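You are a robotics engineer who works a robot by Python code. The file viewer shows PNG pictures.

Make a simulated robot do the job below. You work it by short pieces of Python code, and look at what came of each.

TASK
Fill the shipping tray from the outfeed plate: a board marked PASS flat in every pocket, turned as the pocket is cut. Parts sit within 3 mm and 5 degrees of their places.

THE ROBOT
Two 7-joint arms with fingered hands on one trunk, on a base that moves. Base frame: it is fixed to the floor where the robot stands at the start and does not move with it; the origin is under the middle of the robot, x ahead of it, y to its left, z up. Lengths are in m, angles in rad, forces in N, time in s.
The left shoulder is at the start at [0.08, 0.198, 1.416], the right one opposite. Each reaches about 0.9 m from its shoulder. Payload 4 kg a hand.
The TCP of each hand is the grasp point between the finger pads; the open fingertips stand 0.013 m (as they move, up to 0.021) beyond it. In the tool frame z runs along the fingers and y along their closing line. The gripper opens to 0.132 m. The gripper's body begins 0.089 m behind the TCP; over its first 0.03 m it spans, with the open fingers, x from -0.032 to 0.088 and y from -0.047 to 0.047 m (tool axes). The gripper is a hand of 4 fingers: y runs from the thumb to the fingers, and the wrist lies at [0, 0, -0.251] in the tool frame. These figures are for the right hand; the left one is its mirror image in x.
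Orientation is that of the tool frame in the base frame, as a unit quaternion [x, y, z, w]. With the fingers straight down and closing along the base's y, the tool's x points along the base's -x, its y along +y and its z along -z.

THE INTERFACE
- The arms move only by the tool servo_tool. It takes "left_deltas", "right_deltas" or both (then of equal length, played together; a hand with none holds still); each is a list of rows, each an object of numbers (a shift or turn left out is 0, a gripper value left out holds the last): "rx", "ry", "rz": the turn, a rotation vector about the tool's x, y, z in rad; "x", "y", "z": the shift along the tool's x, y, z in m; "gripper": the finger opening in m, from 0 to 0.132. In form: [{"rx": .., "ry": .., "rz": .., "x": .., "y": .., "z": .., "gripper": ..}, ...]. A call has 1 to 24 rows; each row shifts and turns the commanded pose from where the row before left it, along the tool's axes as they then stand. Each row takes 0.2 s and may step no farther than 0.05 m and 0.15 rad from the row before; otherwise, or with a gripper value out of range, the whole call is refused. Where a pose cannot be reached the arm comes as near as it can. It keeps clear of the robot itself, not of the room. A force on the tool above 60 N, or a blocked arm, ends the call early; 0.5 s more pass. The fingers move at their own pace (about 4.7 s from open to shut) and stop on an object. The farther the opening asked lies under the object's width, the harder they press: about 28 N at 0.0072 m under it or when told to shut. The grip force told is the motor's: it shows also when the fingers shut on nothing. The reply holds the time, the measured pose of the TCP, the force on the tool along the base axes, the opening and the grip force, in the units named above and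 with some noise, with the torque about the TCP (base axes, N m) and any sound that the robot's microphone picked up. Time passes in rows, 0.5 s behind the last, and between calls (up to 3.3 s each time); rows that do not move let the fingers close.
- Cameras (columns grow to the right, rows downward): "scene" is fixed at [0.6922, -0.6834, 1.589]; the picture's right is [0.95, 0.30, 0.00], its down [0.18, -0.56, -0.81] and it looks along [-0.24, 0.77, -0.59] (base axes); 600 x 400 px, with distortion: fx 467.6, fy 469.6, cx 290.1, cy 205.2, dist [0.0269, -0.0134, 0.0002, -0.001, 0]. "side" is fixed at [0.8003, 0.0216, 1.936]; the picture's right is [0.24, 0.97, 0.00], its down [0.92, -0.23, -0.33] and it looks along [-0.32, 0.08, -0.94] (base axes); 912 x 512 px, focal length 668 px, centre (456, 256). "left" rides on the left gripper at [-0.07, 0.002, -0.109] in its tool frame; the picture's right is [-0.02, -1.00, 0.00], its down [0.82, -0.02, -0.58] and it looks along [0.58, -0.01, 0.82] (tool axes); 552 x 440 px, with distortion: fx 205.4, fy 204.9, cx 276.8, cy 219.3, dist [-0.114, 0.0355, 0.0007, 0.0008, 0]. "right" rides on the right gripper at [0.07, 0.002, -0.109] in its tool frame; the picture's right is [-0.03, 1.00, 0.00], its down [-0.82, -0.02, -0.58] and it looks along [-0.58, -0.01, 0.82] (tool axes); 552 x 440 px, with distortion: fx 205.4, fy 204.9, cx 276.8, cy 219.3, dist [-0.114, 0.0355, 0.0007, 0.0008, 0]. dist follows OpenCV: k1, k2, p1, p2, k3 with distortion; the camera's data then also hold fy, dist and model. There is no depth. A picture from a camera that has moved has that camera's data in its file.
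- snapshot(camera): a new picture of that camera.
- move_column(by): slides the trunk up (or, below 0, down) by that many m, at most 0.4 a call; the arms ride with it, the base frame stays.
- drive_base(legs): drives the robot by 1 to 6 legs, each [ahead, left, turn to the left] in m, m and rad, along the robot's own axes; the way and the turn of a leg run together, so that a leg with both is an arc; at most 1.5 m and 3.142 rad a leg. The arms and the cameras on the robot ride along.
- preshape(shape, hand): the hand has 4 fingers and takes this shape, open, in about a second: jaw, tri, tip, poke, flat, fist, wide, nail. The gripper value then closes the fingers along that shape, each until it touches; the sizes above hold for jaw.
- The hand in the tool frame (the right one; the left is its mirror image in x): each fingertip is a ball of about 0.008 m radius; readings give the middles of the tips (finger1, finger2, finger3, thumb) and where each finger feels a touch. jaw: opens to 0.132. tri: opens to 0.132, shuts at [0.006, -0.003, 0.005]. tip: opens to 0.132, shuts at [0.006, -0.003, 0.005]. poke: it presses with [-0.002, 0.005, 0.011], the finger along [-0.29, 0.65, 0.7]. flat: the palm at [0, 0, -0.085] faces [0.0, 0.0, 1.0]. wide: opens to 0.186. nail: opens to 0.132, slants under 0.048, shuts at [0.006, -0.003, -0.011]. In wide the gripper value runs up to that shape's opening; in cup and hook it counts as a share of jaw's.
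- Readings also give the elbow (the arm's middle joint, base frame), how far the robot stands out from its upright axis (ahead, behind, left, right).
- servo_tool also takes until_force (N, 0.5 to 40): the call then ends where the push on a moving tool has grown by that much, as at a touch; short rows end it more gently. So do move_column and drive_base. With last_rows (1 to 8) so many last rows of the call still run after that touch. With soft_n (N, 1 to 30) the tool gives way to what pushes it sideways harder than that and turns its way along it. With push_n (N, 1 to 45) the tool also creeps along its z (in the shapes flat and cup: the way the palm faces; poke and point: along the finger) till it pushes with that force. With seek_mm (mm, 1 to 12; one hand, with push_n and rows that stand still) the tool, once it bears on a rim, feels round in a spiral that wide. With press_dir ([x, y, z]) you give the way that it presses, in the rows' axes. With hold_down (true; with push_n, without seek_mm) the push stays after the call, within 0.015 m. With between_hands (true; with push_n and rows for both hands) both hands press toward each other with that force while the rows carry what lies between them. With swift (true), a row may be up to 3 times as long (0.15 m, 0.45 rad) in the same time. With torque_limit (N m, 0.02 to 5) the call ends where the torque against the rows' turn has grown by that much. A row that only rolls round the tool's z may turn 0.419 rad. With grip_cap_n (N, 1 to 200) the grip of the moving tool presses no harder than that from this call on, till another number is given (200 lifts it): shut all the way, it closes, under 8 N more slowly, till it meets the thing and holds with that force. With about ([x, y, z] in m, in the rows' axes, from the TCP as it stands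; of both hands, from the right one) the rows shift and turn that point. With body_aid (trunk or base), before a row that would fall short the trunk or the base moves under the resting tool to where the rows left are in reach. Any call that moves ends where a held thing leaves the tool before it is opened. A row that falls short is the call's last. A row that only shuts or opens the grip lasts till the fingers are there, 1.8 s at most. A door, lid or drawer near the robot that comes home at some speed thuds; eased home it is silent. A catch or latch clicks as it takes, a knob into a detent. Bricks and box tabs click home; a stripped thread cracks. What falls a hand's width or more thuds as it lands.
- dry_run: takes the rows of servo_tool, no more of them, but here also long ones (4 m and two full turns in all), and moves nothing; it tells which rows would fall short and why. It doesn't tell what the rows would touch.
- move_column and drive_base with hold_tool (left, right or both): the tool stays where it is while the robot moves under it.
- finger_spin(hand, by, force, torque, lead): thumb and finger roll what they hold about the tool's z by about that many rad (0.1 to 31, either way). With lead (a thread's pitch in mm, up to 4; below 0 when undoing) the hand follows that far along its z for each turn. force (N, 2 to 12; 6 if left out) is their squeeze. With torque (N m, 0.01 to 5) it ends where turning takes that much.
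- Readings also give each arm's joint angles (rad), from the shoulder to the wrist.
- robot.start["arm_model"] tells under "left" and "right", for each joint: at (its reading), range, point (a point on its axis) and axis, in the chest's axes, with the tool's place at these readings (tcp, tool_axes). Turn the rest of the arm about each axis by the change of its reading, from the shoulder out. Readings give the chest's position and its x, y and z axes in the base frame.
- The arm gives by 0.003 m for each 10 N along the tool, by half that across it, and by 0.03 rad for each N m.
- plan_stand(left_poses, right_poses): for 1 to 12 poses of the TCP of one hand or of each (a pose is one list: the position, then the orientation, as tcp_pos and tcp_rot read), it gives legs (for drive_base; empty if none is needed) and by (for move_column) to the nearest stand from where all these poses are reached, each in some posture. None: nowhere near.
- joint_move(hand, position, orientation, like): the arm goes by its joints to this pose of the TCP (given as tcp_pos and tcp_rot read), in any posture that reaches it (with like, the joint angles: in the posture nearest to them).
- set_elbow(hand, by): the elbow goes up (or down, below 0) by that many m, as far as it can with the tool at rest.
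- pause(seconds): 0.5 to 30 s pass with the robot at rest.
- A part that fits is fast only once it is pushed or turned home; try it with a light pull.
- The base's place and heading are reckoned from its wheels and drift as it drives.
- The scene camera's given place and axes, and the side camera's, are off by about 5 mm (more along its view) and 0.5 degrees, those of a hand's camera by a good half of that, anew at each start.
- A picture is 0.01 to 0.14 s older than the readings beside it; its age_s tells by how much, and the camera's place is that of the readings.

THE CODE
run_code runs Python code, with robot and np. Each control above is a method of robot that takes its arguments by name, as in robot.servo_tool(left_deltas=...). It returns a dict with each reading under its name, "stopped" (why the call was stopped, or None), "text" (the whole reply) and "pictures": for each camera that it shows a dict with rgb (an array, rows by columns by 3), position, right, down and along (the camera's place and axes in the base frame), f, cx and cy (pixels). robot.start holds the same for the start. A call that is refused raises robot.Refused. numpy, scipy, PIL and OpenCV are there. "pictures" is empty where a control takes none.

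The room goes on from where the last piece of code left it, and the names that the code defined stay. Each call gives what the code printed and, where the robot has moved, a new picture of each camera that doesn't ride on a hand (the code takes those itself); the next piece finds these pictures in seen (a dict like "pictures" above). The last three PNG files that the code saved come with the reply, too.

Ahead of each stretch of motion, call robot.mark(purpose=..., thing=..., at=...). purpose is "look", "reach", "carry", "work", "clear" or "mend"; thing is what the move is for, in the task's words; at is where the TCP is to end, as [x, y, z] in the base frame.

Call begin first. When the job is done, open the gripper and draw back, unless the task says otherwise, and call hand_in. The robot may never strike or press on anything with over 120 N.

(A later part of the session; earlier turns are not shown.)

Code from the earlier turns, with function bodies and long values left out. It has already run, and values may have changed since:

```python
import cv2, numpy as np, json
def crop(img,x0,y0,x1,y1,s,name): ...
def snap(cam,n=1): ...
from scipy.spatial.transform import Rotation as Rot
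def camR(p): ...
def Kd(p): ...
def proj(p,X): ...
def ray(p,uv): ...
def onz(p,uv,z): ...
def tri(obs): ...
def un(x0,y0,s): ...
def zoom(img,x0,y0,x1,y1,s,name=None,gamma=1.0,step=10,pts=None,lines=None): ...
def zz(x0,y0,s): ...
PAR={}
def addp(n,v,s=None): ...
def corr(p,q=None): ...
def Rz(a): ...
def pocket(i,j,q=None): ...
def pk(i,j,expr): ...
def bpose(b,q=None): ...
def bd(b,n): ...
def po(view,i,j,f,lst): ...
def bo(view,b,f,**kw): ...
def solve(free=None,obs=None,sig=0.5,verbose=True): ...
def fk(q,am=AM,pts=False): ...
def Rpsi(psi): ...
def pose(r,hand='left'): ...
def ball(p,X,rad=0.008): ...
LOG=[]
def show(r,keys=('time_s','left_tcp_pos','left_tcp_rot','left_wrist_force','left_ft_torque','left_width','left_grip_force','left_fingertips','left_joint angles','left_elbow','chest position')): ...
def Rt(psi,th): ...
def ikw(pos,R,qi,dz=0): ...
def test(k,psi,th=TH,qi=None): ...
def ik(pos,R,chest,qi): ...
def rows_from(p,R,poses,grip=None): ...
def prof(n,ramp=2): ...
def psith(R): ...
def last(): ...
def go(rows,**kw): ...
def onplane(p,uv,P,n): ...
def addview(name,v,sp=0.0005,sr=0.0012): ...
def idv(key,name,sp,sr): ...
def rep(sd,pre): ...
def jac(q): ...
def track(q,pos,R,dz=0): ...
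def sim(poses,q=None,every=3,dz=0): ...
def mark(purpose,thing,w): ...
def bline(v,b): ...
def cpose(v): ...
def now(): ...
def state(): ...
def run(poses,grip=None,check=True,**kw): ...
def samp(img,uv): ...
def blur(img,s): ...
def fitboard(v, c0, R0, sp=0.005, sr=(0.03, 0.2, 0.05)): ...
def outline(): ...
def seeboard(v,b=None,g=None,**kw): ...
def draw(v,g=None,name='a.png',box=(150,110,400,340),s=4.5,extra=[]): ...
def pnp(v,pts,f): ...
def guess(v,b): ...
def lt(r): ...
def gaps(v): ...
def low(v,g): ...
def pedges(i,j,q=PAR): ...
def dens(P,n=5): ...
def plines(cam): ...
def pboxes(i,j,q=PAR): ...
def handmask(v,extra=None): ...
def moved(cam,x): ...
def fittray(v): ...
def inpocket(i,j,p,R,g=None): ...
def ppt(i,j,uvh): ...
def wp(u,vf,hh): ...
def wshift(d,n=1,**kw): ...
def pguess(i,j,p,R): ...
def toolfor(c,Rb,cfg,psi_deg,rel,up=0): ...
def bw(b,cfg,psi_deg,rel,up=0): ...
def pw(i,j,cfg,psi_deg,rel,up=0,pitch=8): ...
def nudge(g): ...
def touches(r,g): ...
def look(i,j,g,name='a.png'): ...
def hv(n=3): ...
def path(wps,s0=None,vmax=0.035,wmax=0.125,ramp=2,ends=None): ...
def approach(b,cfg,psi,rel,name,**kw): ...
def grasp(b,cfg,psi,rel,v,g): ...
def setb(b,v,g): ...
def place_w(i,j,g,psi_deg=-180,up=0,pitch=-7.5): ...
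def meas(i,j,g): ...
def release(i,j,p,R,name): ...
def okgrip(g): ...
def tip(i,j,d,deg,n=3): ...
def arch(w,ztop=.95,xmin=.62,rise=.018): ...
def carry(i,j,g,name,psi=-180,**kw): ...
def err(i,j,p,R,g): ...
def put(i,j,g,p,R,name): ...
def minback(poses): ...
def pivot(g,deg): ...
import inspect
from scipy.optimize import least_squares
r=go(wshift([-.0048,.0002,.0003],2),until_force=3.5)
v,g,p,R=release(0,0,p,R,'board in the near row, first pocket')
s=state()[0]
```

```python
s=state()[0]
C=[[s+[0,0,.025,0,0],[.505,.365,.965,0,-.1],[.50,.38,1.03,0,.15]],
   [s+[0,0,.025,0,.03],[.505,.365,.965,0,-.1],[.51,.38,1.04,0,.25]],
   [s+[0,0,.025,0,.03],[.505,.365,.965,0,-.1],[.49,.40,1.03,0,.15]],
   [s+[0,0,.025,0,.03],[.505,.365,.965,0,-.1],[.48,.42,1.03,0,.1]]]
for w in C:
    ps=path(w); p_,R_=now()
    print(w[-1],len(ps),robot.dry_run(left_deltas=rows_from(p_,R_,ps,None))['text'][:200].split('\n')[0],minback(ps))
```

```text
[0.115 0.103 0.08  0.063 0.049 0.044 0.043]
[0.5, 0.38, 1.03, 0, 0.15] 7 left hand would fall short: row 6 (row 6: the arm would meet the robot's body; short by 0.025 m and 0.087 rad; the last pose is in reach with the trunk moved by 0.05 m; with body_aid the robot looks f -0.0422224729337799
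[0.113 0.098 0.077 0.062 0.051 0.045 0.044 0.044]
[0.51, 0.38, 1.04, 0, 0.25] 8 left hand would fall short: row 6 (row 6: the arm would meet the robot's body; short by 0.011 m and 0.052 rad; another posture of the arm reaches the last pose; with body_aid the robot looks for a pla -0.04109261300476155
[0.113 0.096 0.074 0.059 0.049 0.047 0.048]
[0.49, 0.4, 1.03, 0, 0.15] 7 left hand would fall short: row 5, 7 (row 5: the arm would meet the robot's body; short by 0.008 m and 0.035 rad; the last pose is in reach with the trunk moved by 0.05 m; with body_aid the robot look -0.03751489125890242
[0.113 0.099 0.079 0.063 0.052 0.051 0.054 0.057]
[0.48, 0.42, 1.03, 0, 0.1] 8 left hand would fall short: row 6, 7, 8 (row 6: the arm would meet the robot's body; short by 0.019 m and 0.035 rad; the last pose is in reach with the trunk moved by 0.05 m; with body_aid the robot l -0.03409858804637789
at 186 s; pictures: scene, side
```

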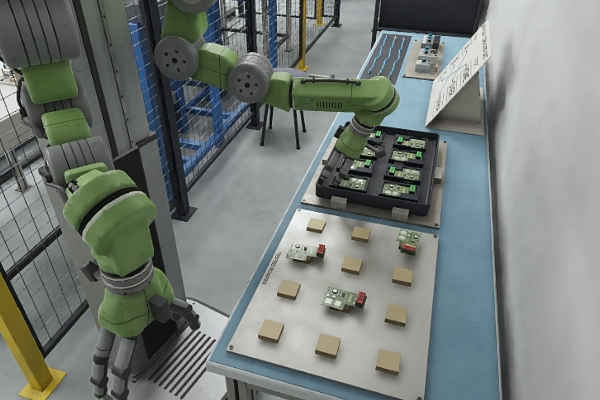

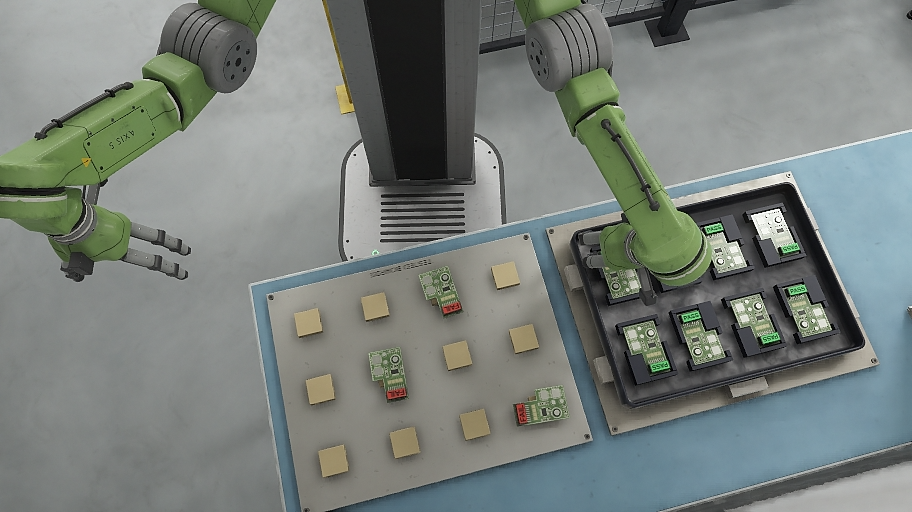

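```python
print(last()['text'][:2500])
print({k:v_ for k,v_ in robot.start.items() if 'col' in k or 'trunk' in k or 'chest' in k})
s=state()[0]
C=[[s+[0,0,.025,0,.02],[.52,.37,.975,0,-.15]],
   [s+[0,0,.025,0,.02],[.51,.37,.97,0,-.17]],
   [s+[0,0,.025,0,.02],[.53,.40,.99,0,-.13]],
   [s+[0,0,.025,0,.02],[.54,.37,.99,0,-.13]]]
for w in C:
    ps=path(w); p_,R_=now()
    print(w[-1],len(ps),robot.dry_run(left_deltas=rows_from(p_,R_,ps,None))['text'][:200].split('\n')[0],minback(ps))
p_,R_=now(); qq=list(Rot.from_matrix(R_).as_quat())
for dz in (.1,.15,.2,.3):
    print(dz,robot.plan_stand(left_poses=[[float(x) for x in list(p_+[0,0,dz])+qq]])['text'][:200])
```

```text
time_s: 186.0
left_tcp_pos: [0.4879, 0.362, 0.9105]
left_tcp_rot: [-0.002, 0.98, 0.001, -0.198]
left_wrist_force: [-0.1, -1.4, 1.6]
left_mean force: [-0.23, -0.19, 1.4]
left_ft_torque: [0.07, -0.02, -0.01]
left_width: 0.0444
left_grip_force: 0.1
left_shape: tip
left_fingertips: [[-0.0183, 0.0386, 0.0043], [0.0179, 0.0285, 0.0053], [0.0182, -0.0277, 0.0041], [-0.0183, -0.029, 0.0051]]
left_touch: [[-0.0234, 0.0395, 0.0141], -, -, -]
left_joint angles: [0.387, -0.344, 1.41, 0.529, 1.021, -2.635, 2.48]
left_elbow: [0.2839, 0.3075, 1.1713]
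right_tcp_pos: [0.3908, -0.3577, 1.0258]
right_tcp_rot: [0.109, 0.994, 0.0, -0.001]
right_wrist_force: [-0.3, 0.9, 0.4]
right_mean force: [0.18, 0.25, 0.15]
right_ft_torque: [0.02, 0.03, -0.01]
right_width: 0.1316
right_grip_force: 0.2
right_shape: jaw
right_fingertips: [[0.0183, 0.074, 0.0044], [-0.018, 0.0735, 0.0056], [-0.0185, -0.0745, 0.0047], [0.018, -0.0737, 0.0045]]
right_joint angles: [0.51, -0.36, 1.442, 0.948, 1.951, 2.747, -0.129]
right_elbow: [0.1721, -0.1629, 1.1767]
left joints allow a turn about the tool's z of: [5.585, -0.698]
trunk travel left (down, up): [-0.786, 0.054]
robot x, y, heading: [0.0528, 0.1194, -0.218]
stands out: [0.528, 0.275, 0.416, 0.474]
chest position: [0.0583, 0.115, 1.3784]
chest axes: [[0.9765, -0.2153, -0.0017], [0.2153, 0.9765, 0.0002], [0.0016, -0.0006, 1.0]]
stops so far: 1
{'trunk travel left (down, up)': [-0.826, 0.014], 'chest position': [0.0028, 0.0017, 1.4163], 'chest axes': [[1.0, 0.0, -0.0022], [0.0, 1.0, 0.0], [0.0022, 0.0, 1.0]]}
[0.115 0.105 0.091 0.082 0.079]
[0.52, 0.37, 0.975, 0, -0.15] 5 every row is in reach -0.00593673663092939
[0.115 0.106 0.09  0.079 0.075]
[0.51, 0.37, 0.97, 0, -0.17] 5 every row is in reach -0.009973399685197212
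[0.114 0.104 0.095 0.092 0.091]
[0.53, 0.4, 0.99, 0, -0.13] 5 every row is in reach 0.0062902964813228435
[0.114 0.104 0.096 0.092 0.091]
[0.54, 0.37, 0.99, 0, -0.13] 5 every row is in reach 0.0062225732448873555
0.1 legs: [[-0.075, 0.0, 0.0]]
by: 0.0
0.15 legs: [[0.075, -0.225, 0.0]]
by: 0.0
0.2 legs: None
by: None
0.3 legs: None
by: None
at 186 s; pictures: scene, side
```

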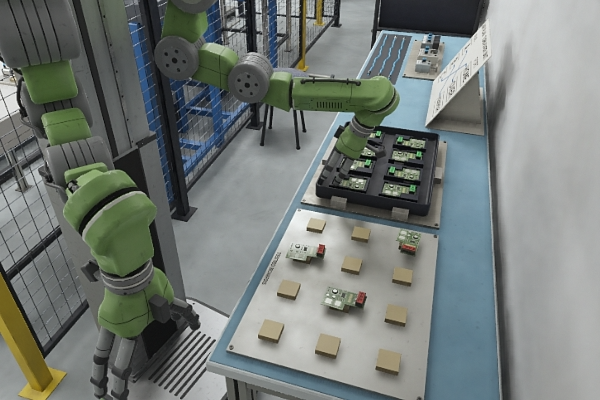

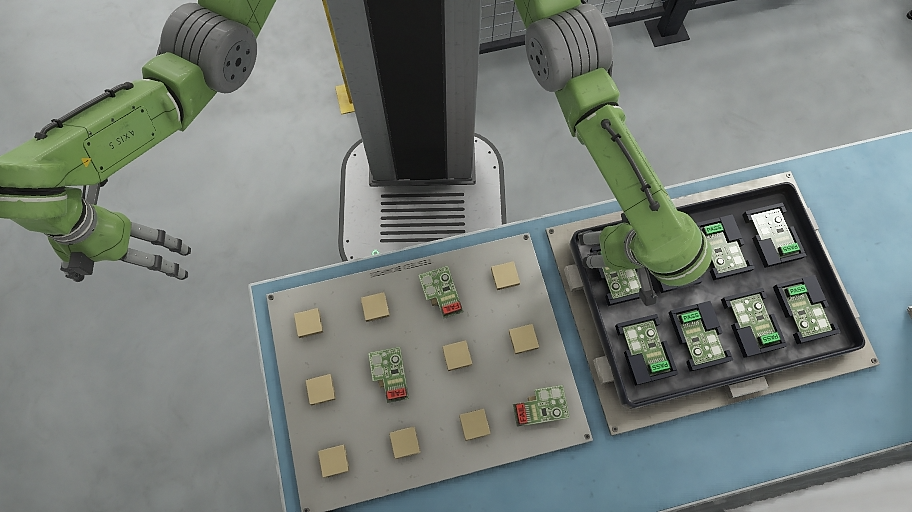

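```python
end=np.array([.53,.40,1.04,0,-.13])
mark('clear','shipping tray',end)
r=robot.move_column(by=0.05); r.pop('pictures',None); LOG.append(r); show(r)
assert not r['stopped']
ps=path([end],vmax=.016,wmax=.05)
p_,R_=now(); print(len(ps),robot.dry_run(left_deltas=rows_from(p_,R_,ps,.132))['text'][:200].split('\n')[0],minback(ps))
r=run(ps,grip=.132)
S=snap('side',4); zoom(S['rgb'],555,165,885,420,4,'a.png',.85)
Sc=snap('scene',4); zoom(Sc['rgb'],305,110,455,225,8,'b.png',.85)
v=hv(); zoom(v['rgb'],0,0,552,300,2.4,'c.png',.9,step=20)
```

```text
stopped None | time_s: 187.2 | tcp_pos: [0.4899, 0.362, 0.96] | tcp_rot: [0.0, 0.98, 0.001, -0.2] | wrist_force: [0.5, -0.2, -0.1] | ft_torque: [0.04, -0.02, -0.04] | width: 0.0408 | grip_force: 0.1 | fingertips: [[-0.0183, 0.0289, 0.0051], [0.0179, 0.0285, 0.0053], [0.0182, -0.0277, 0.0041], [-0.0185, -0.0284, 0.005]] | joint angles: [0.389, -0.347, 1.447, 0.482, 0.991, -2.599, 2.449] | elbow: [0.2831, 0.3118, 1.226] | chest position: [0.0599, 0.1153, 1.4268]
[0.109 0.106 0.101 0.097 0.093 0.09  0.088 0.087 0.087]
9 every row is in reach 0.0017219904989237284
miss mm [-0.4  1.1 -1.3] rot [-0.005 -0.003 -0.003]
stopped None | time_s: 189.2 | tcp_pos: [0.5116, 0.4019, 1.0463] | tcp_rot: [0.001, 0.998, -0.002, -0.065] | wrist_force: [-0.1, -0.5, -0.2] | ft_torque: [-0.02, 0.03, 0.01] | width: 0.1316 | grip_force: 0.0 | fingertips: [[-0.0185, 0.0738, 0.0064], [0.0171, 0.0732, 0.0042], [0.018, -0.0746, 0.0057], [-0.0182, -0.0734, 0.0051]] | joint angles: [0.511, -0.545, 1.663, 0.761, 1.086, -2.67, 2.382] | elbow: [0.2543, 0.3134, 1.2384] | chest position: [0.0583, 0.1159, 1.4224]
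at 189 s; pictures: scene, side, a.png, b.png, c.png
```

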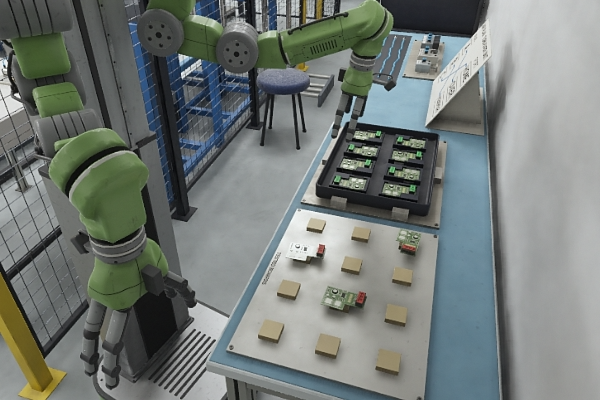

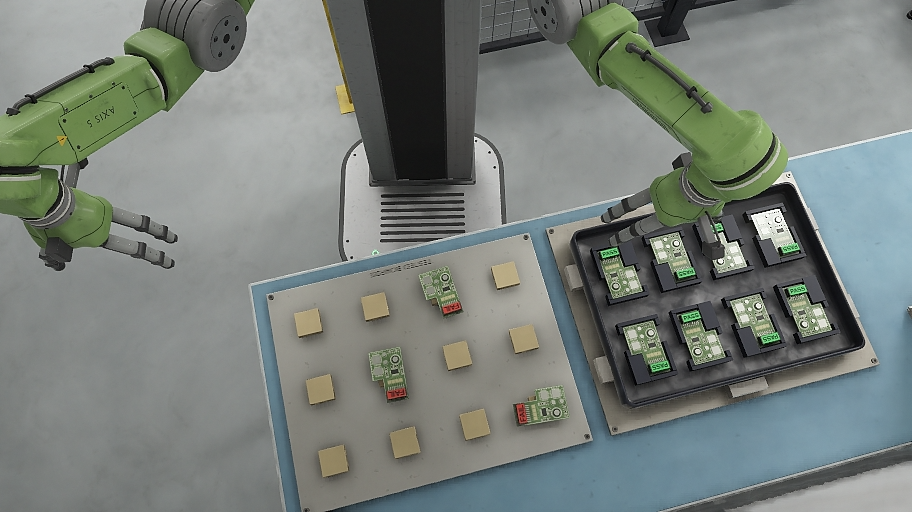

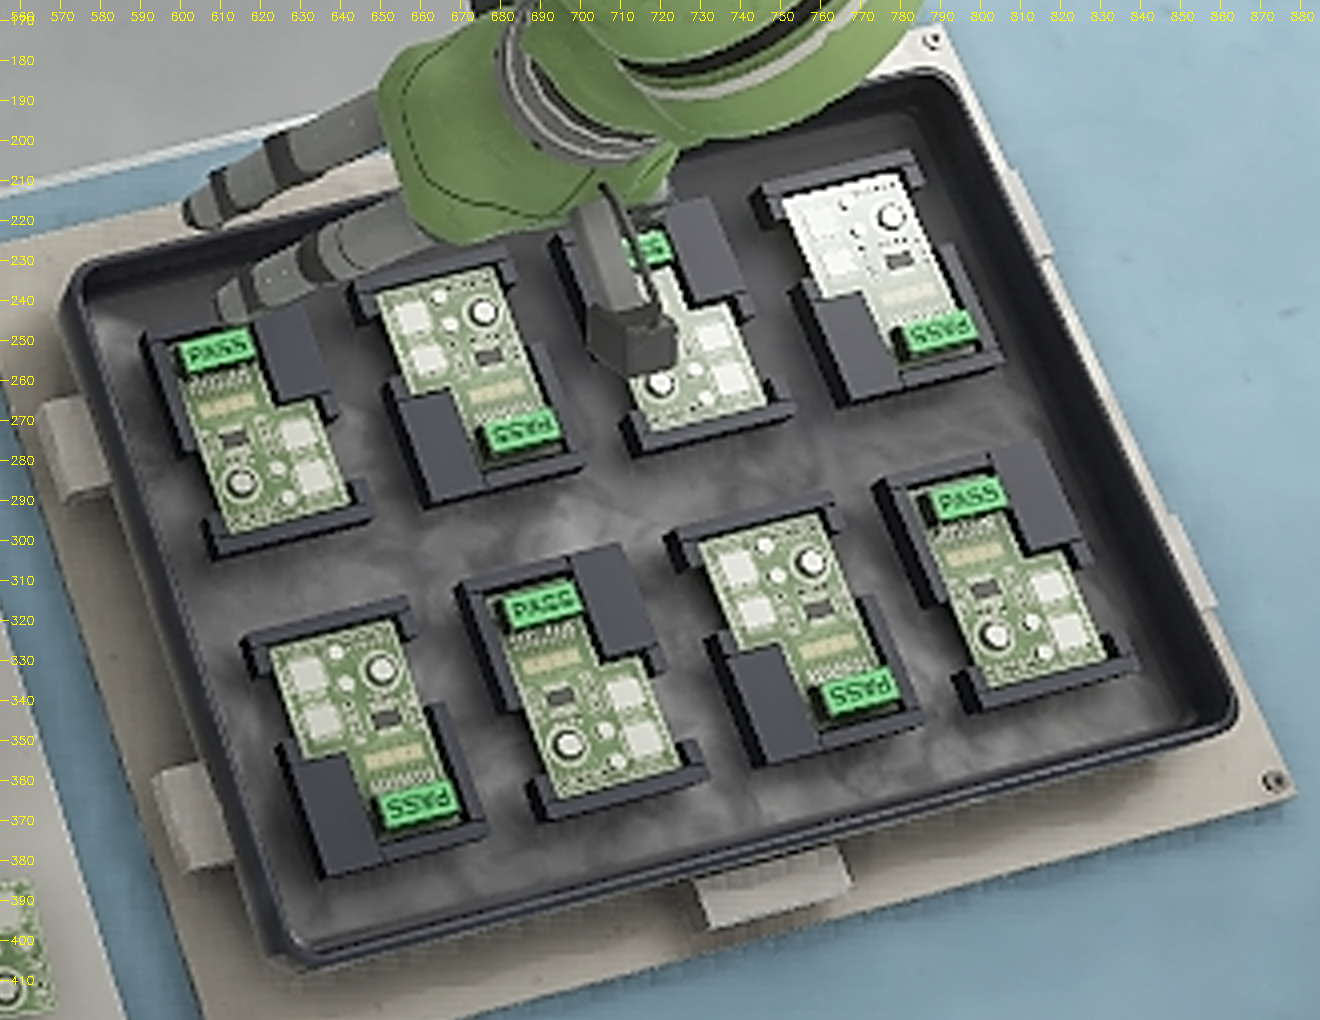

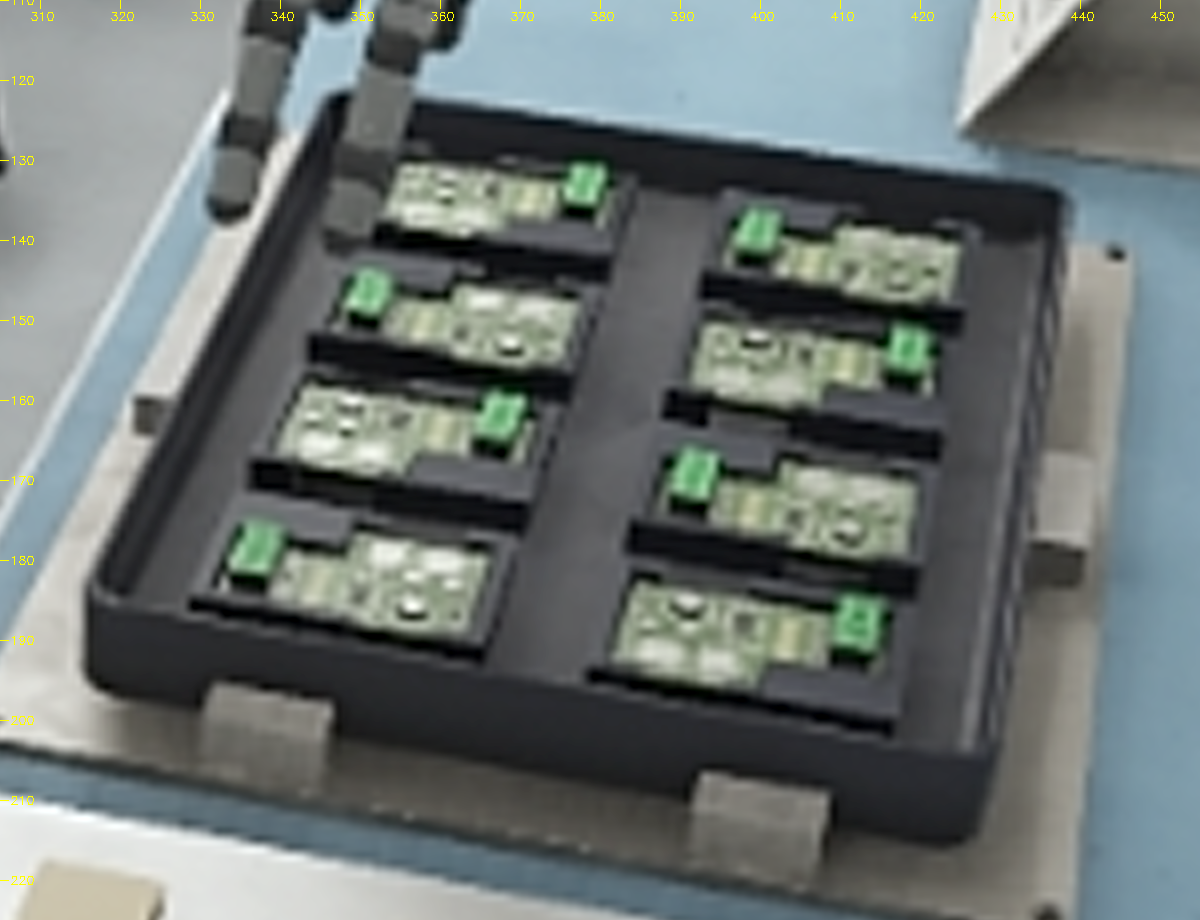

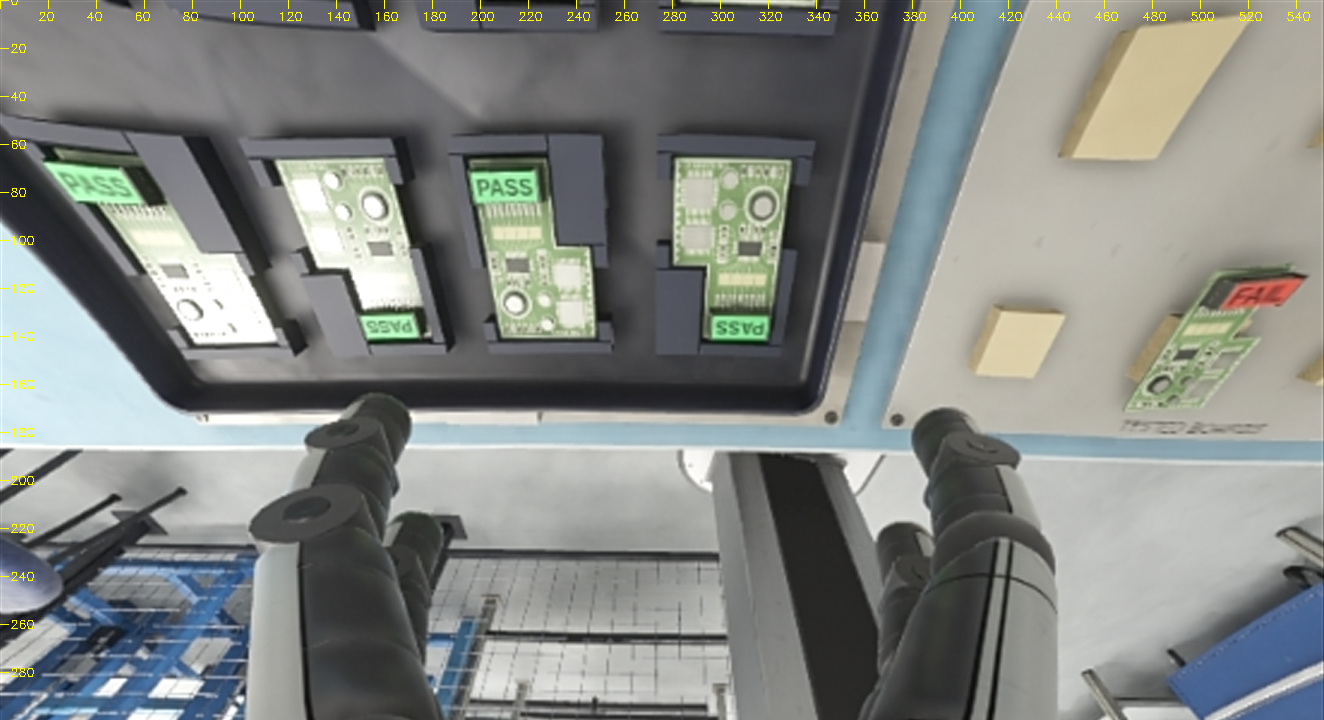

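```python
S['cam']='side'; Sc['cam']='scene'
cs,cc=corr(S),corr(Sc)
def lab(img,uv,rad):
    I=img.astype(float); G=I[...,1]-np.maximum(I[...,0],I[...,2])
    yy,xx=np.mgrid[:I.shape[0],:I.shape[1]]; m=np.hypot(xx-uv[0],yy-uv[1])<rad
    G2=I[...,1]-I[...,0]; w=np.clip((G2-35)/30,0,1)*m
    return np.array([(w*xx).sum(),(w*yy).sum()])/w.sum()
lines=[];pts=[]
for i in range(2):
    for j in range(4):
        c,a=pocket(i,j); z0=PAR['zp']+.0016+.002
        Lp=c+Rz(a)@[PAR['lu'],PAR['lv'],z0+PAR['lh']]
        u1=lab(S['rgb'],proj(cs,Lp[None])[0],14); u2=lab(Sc['rgb'],proj(cc,Lp[None])[0],7)
        o=least_squares(lambda d:np.r_[proj(cs,(Lp+d)[None])[0]-u1,proj(cc,(Lp+d)[None])[0]-u2],np.zeros(3))
        print(i,j,'label offset mm',(o.x*1000).round(1),'res px',o.fun.round(1))
        q=PAR; O=np.array([[-q['L'],q['W']],[-q['L'],-q['W']],[q['un'],-q['W']],[q['un'],q['vn']],[q['L'],q['vn']],[q['L'],q['W']],[-q['L'],q['W']]])
        lines.append(proj(cs,np.array([c+Rz(a)@[x,y,z0] for x,y in O])))
        pts.append(proj(cs,(c+Rz(a)@[q['cu'],q['cv'],z0+q['ch']])[None])[0])
zoom(S['rgb'],580,195,850,395,5,'a.png',.85,pts=pts,lines=lines);
```

```text
0 0 label offset mm [-0.1 -2.1  2.4] res px [-0. -0.  0.  0.]
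0 1 label offset mm [-0.7 -0.5  2. ] res px [ 0.  0. -0. -0.]
0 2 label offset mm [-0.6 10.5 -5.4] res px [-0. -0.  0.  0.]
0 3 label offset mm [ 1.  -0.3  1.5] res px [-0. -0.  0.  0.]
1 0 label offset mm [-0.4 -2.4  2.4] res px [-0. -0.  0.  0.]
1 1 label offset mm [ 0.9 -1.9  2.2] res px [ 0.   0.  -0.1 -0. ]
1 2 label offset mm [ 0.  -0.4  1.4] res px [-0.  -0.   0.1  0. ]
1 3 label offset mm [ 1.1 -1.3  1.5] res px [-0.  -0.1  0.1  0. ]
at 189 s; pictures: a.png
```

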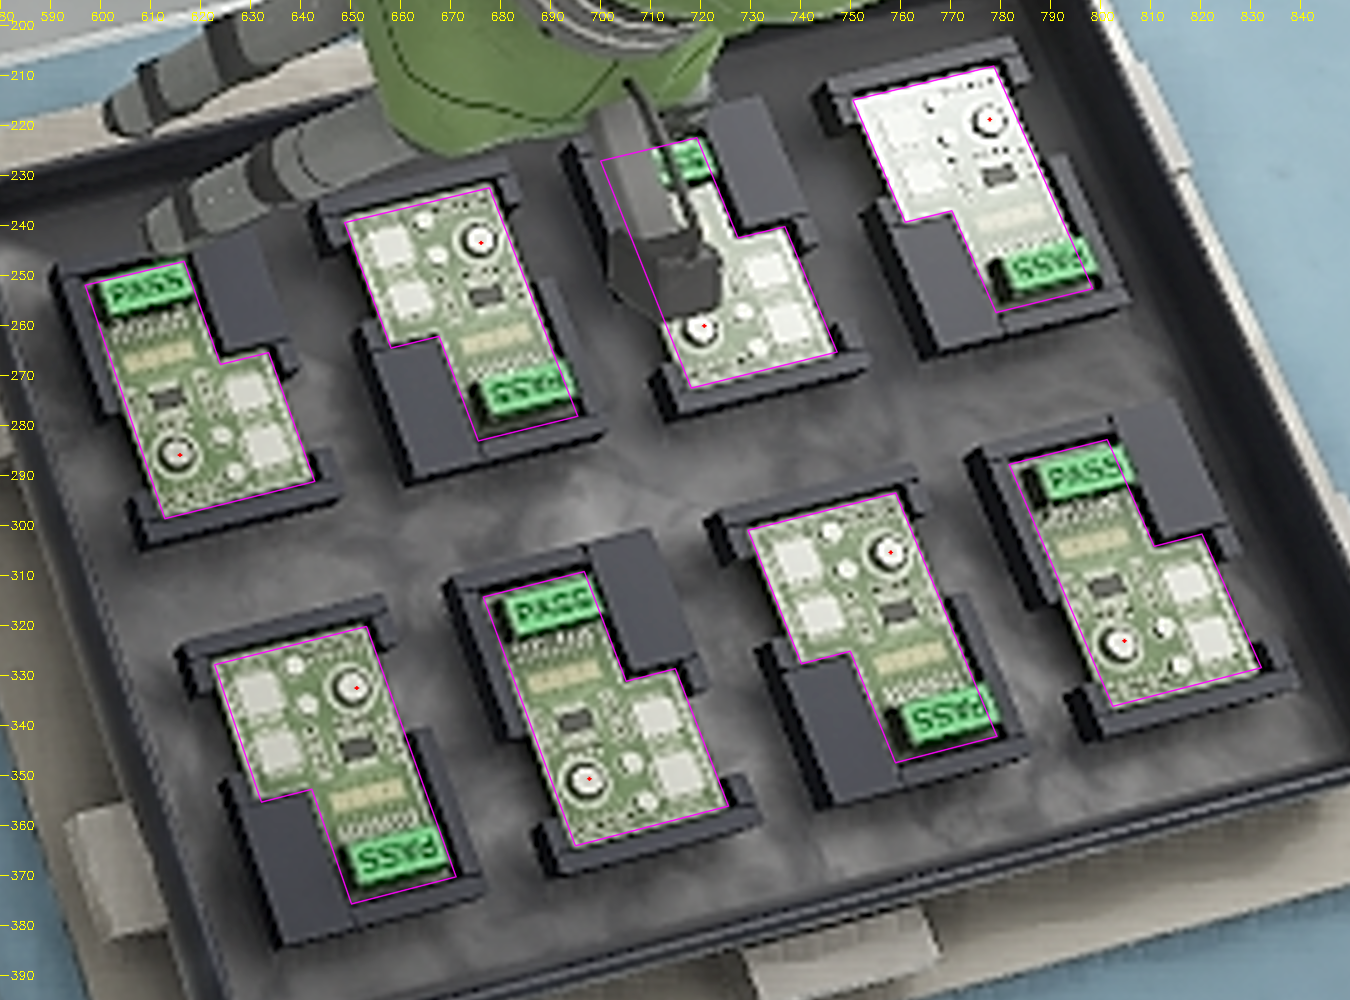

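Request:
hand_in()

```text
Handed in.
```

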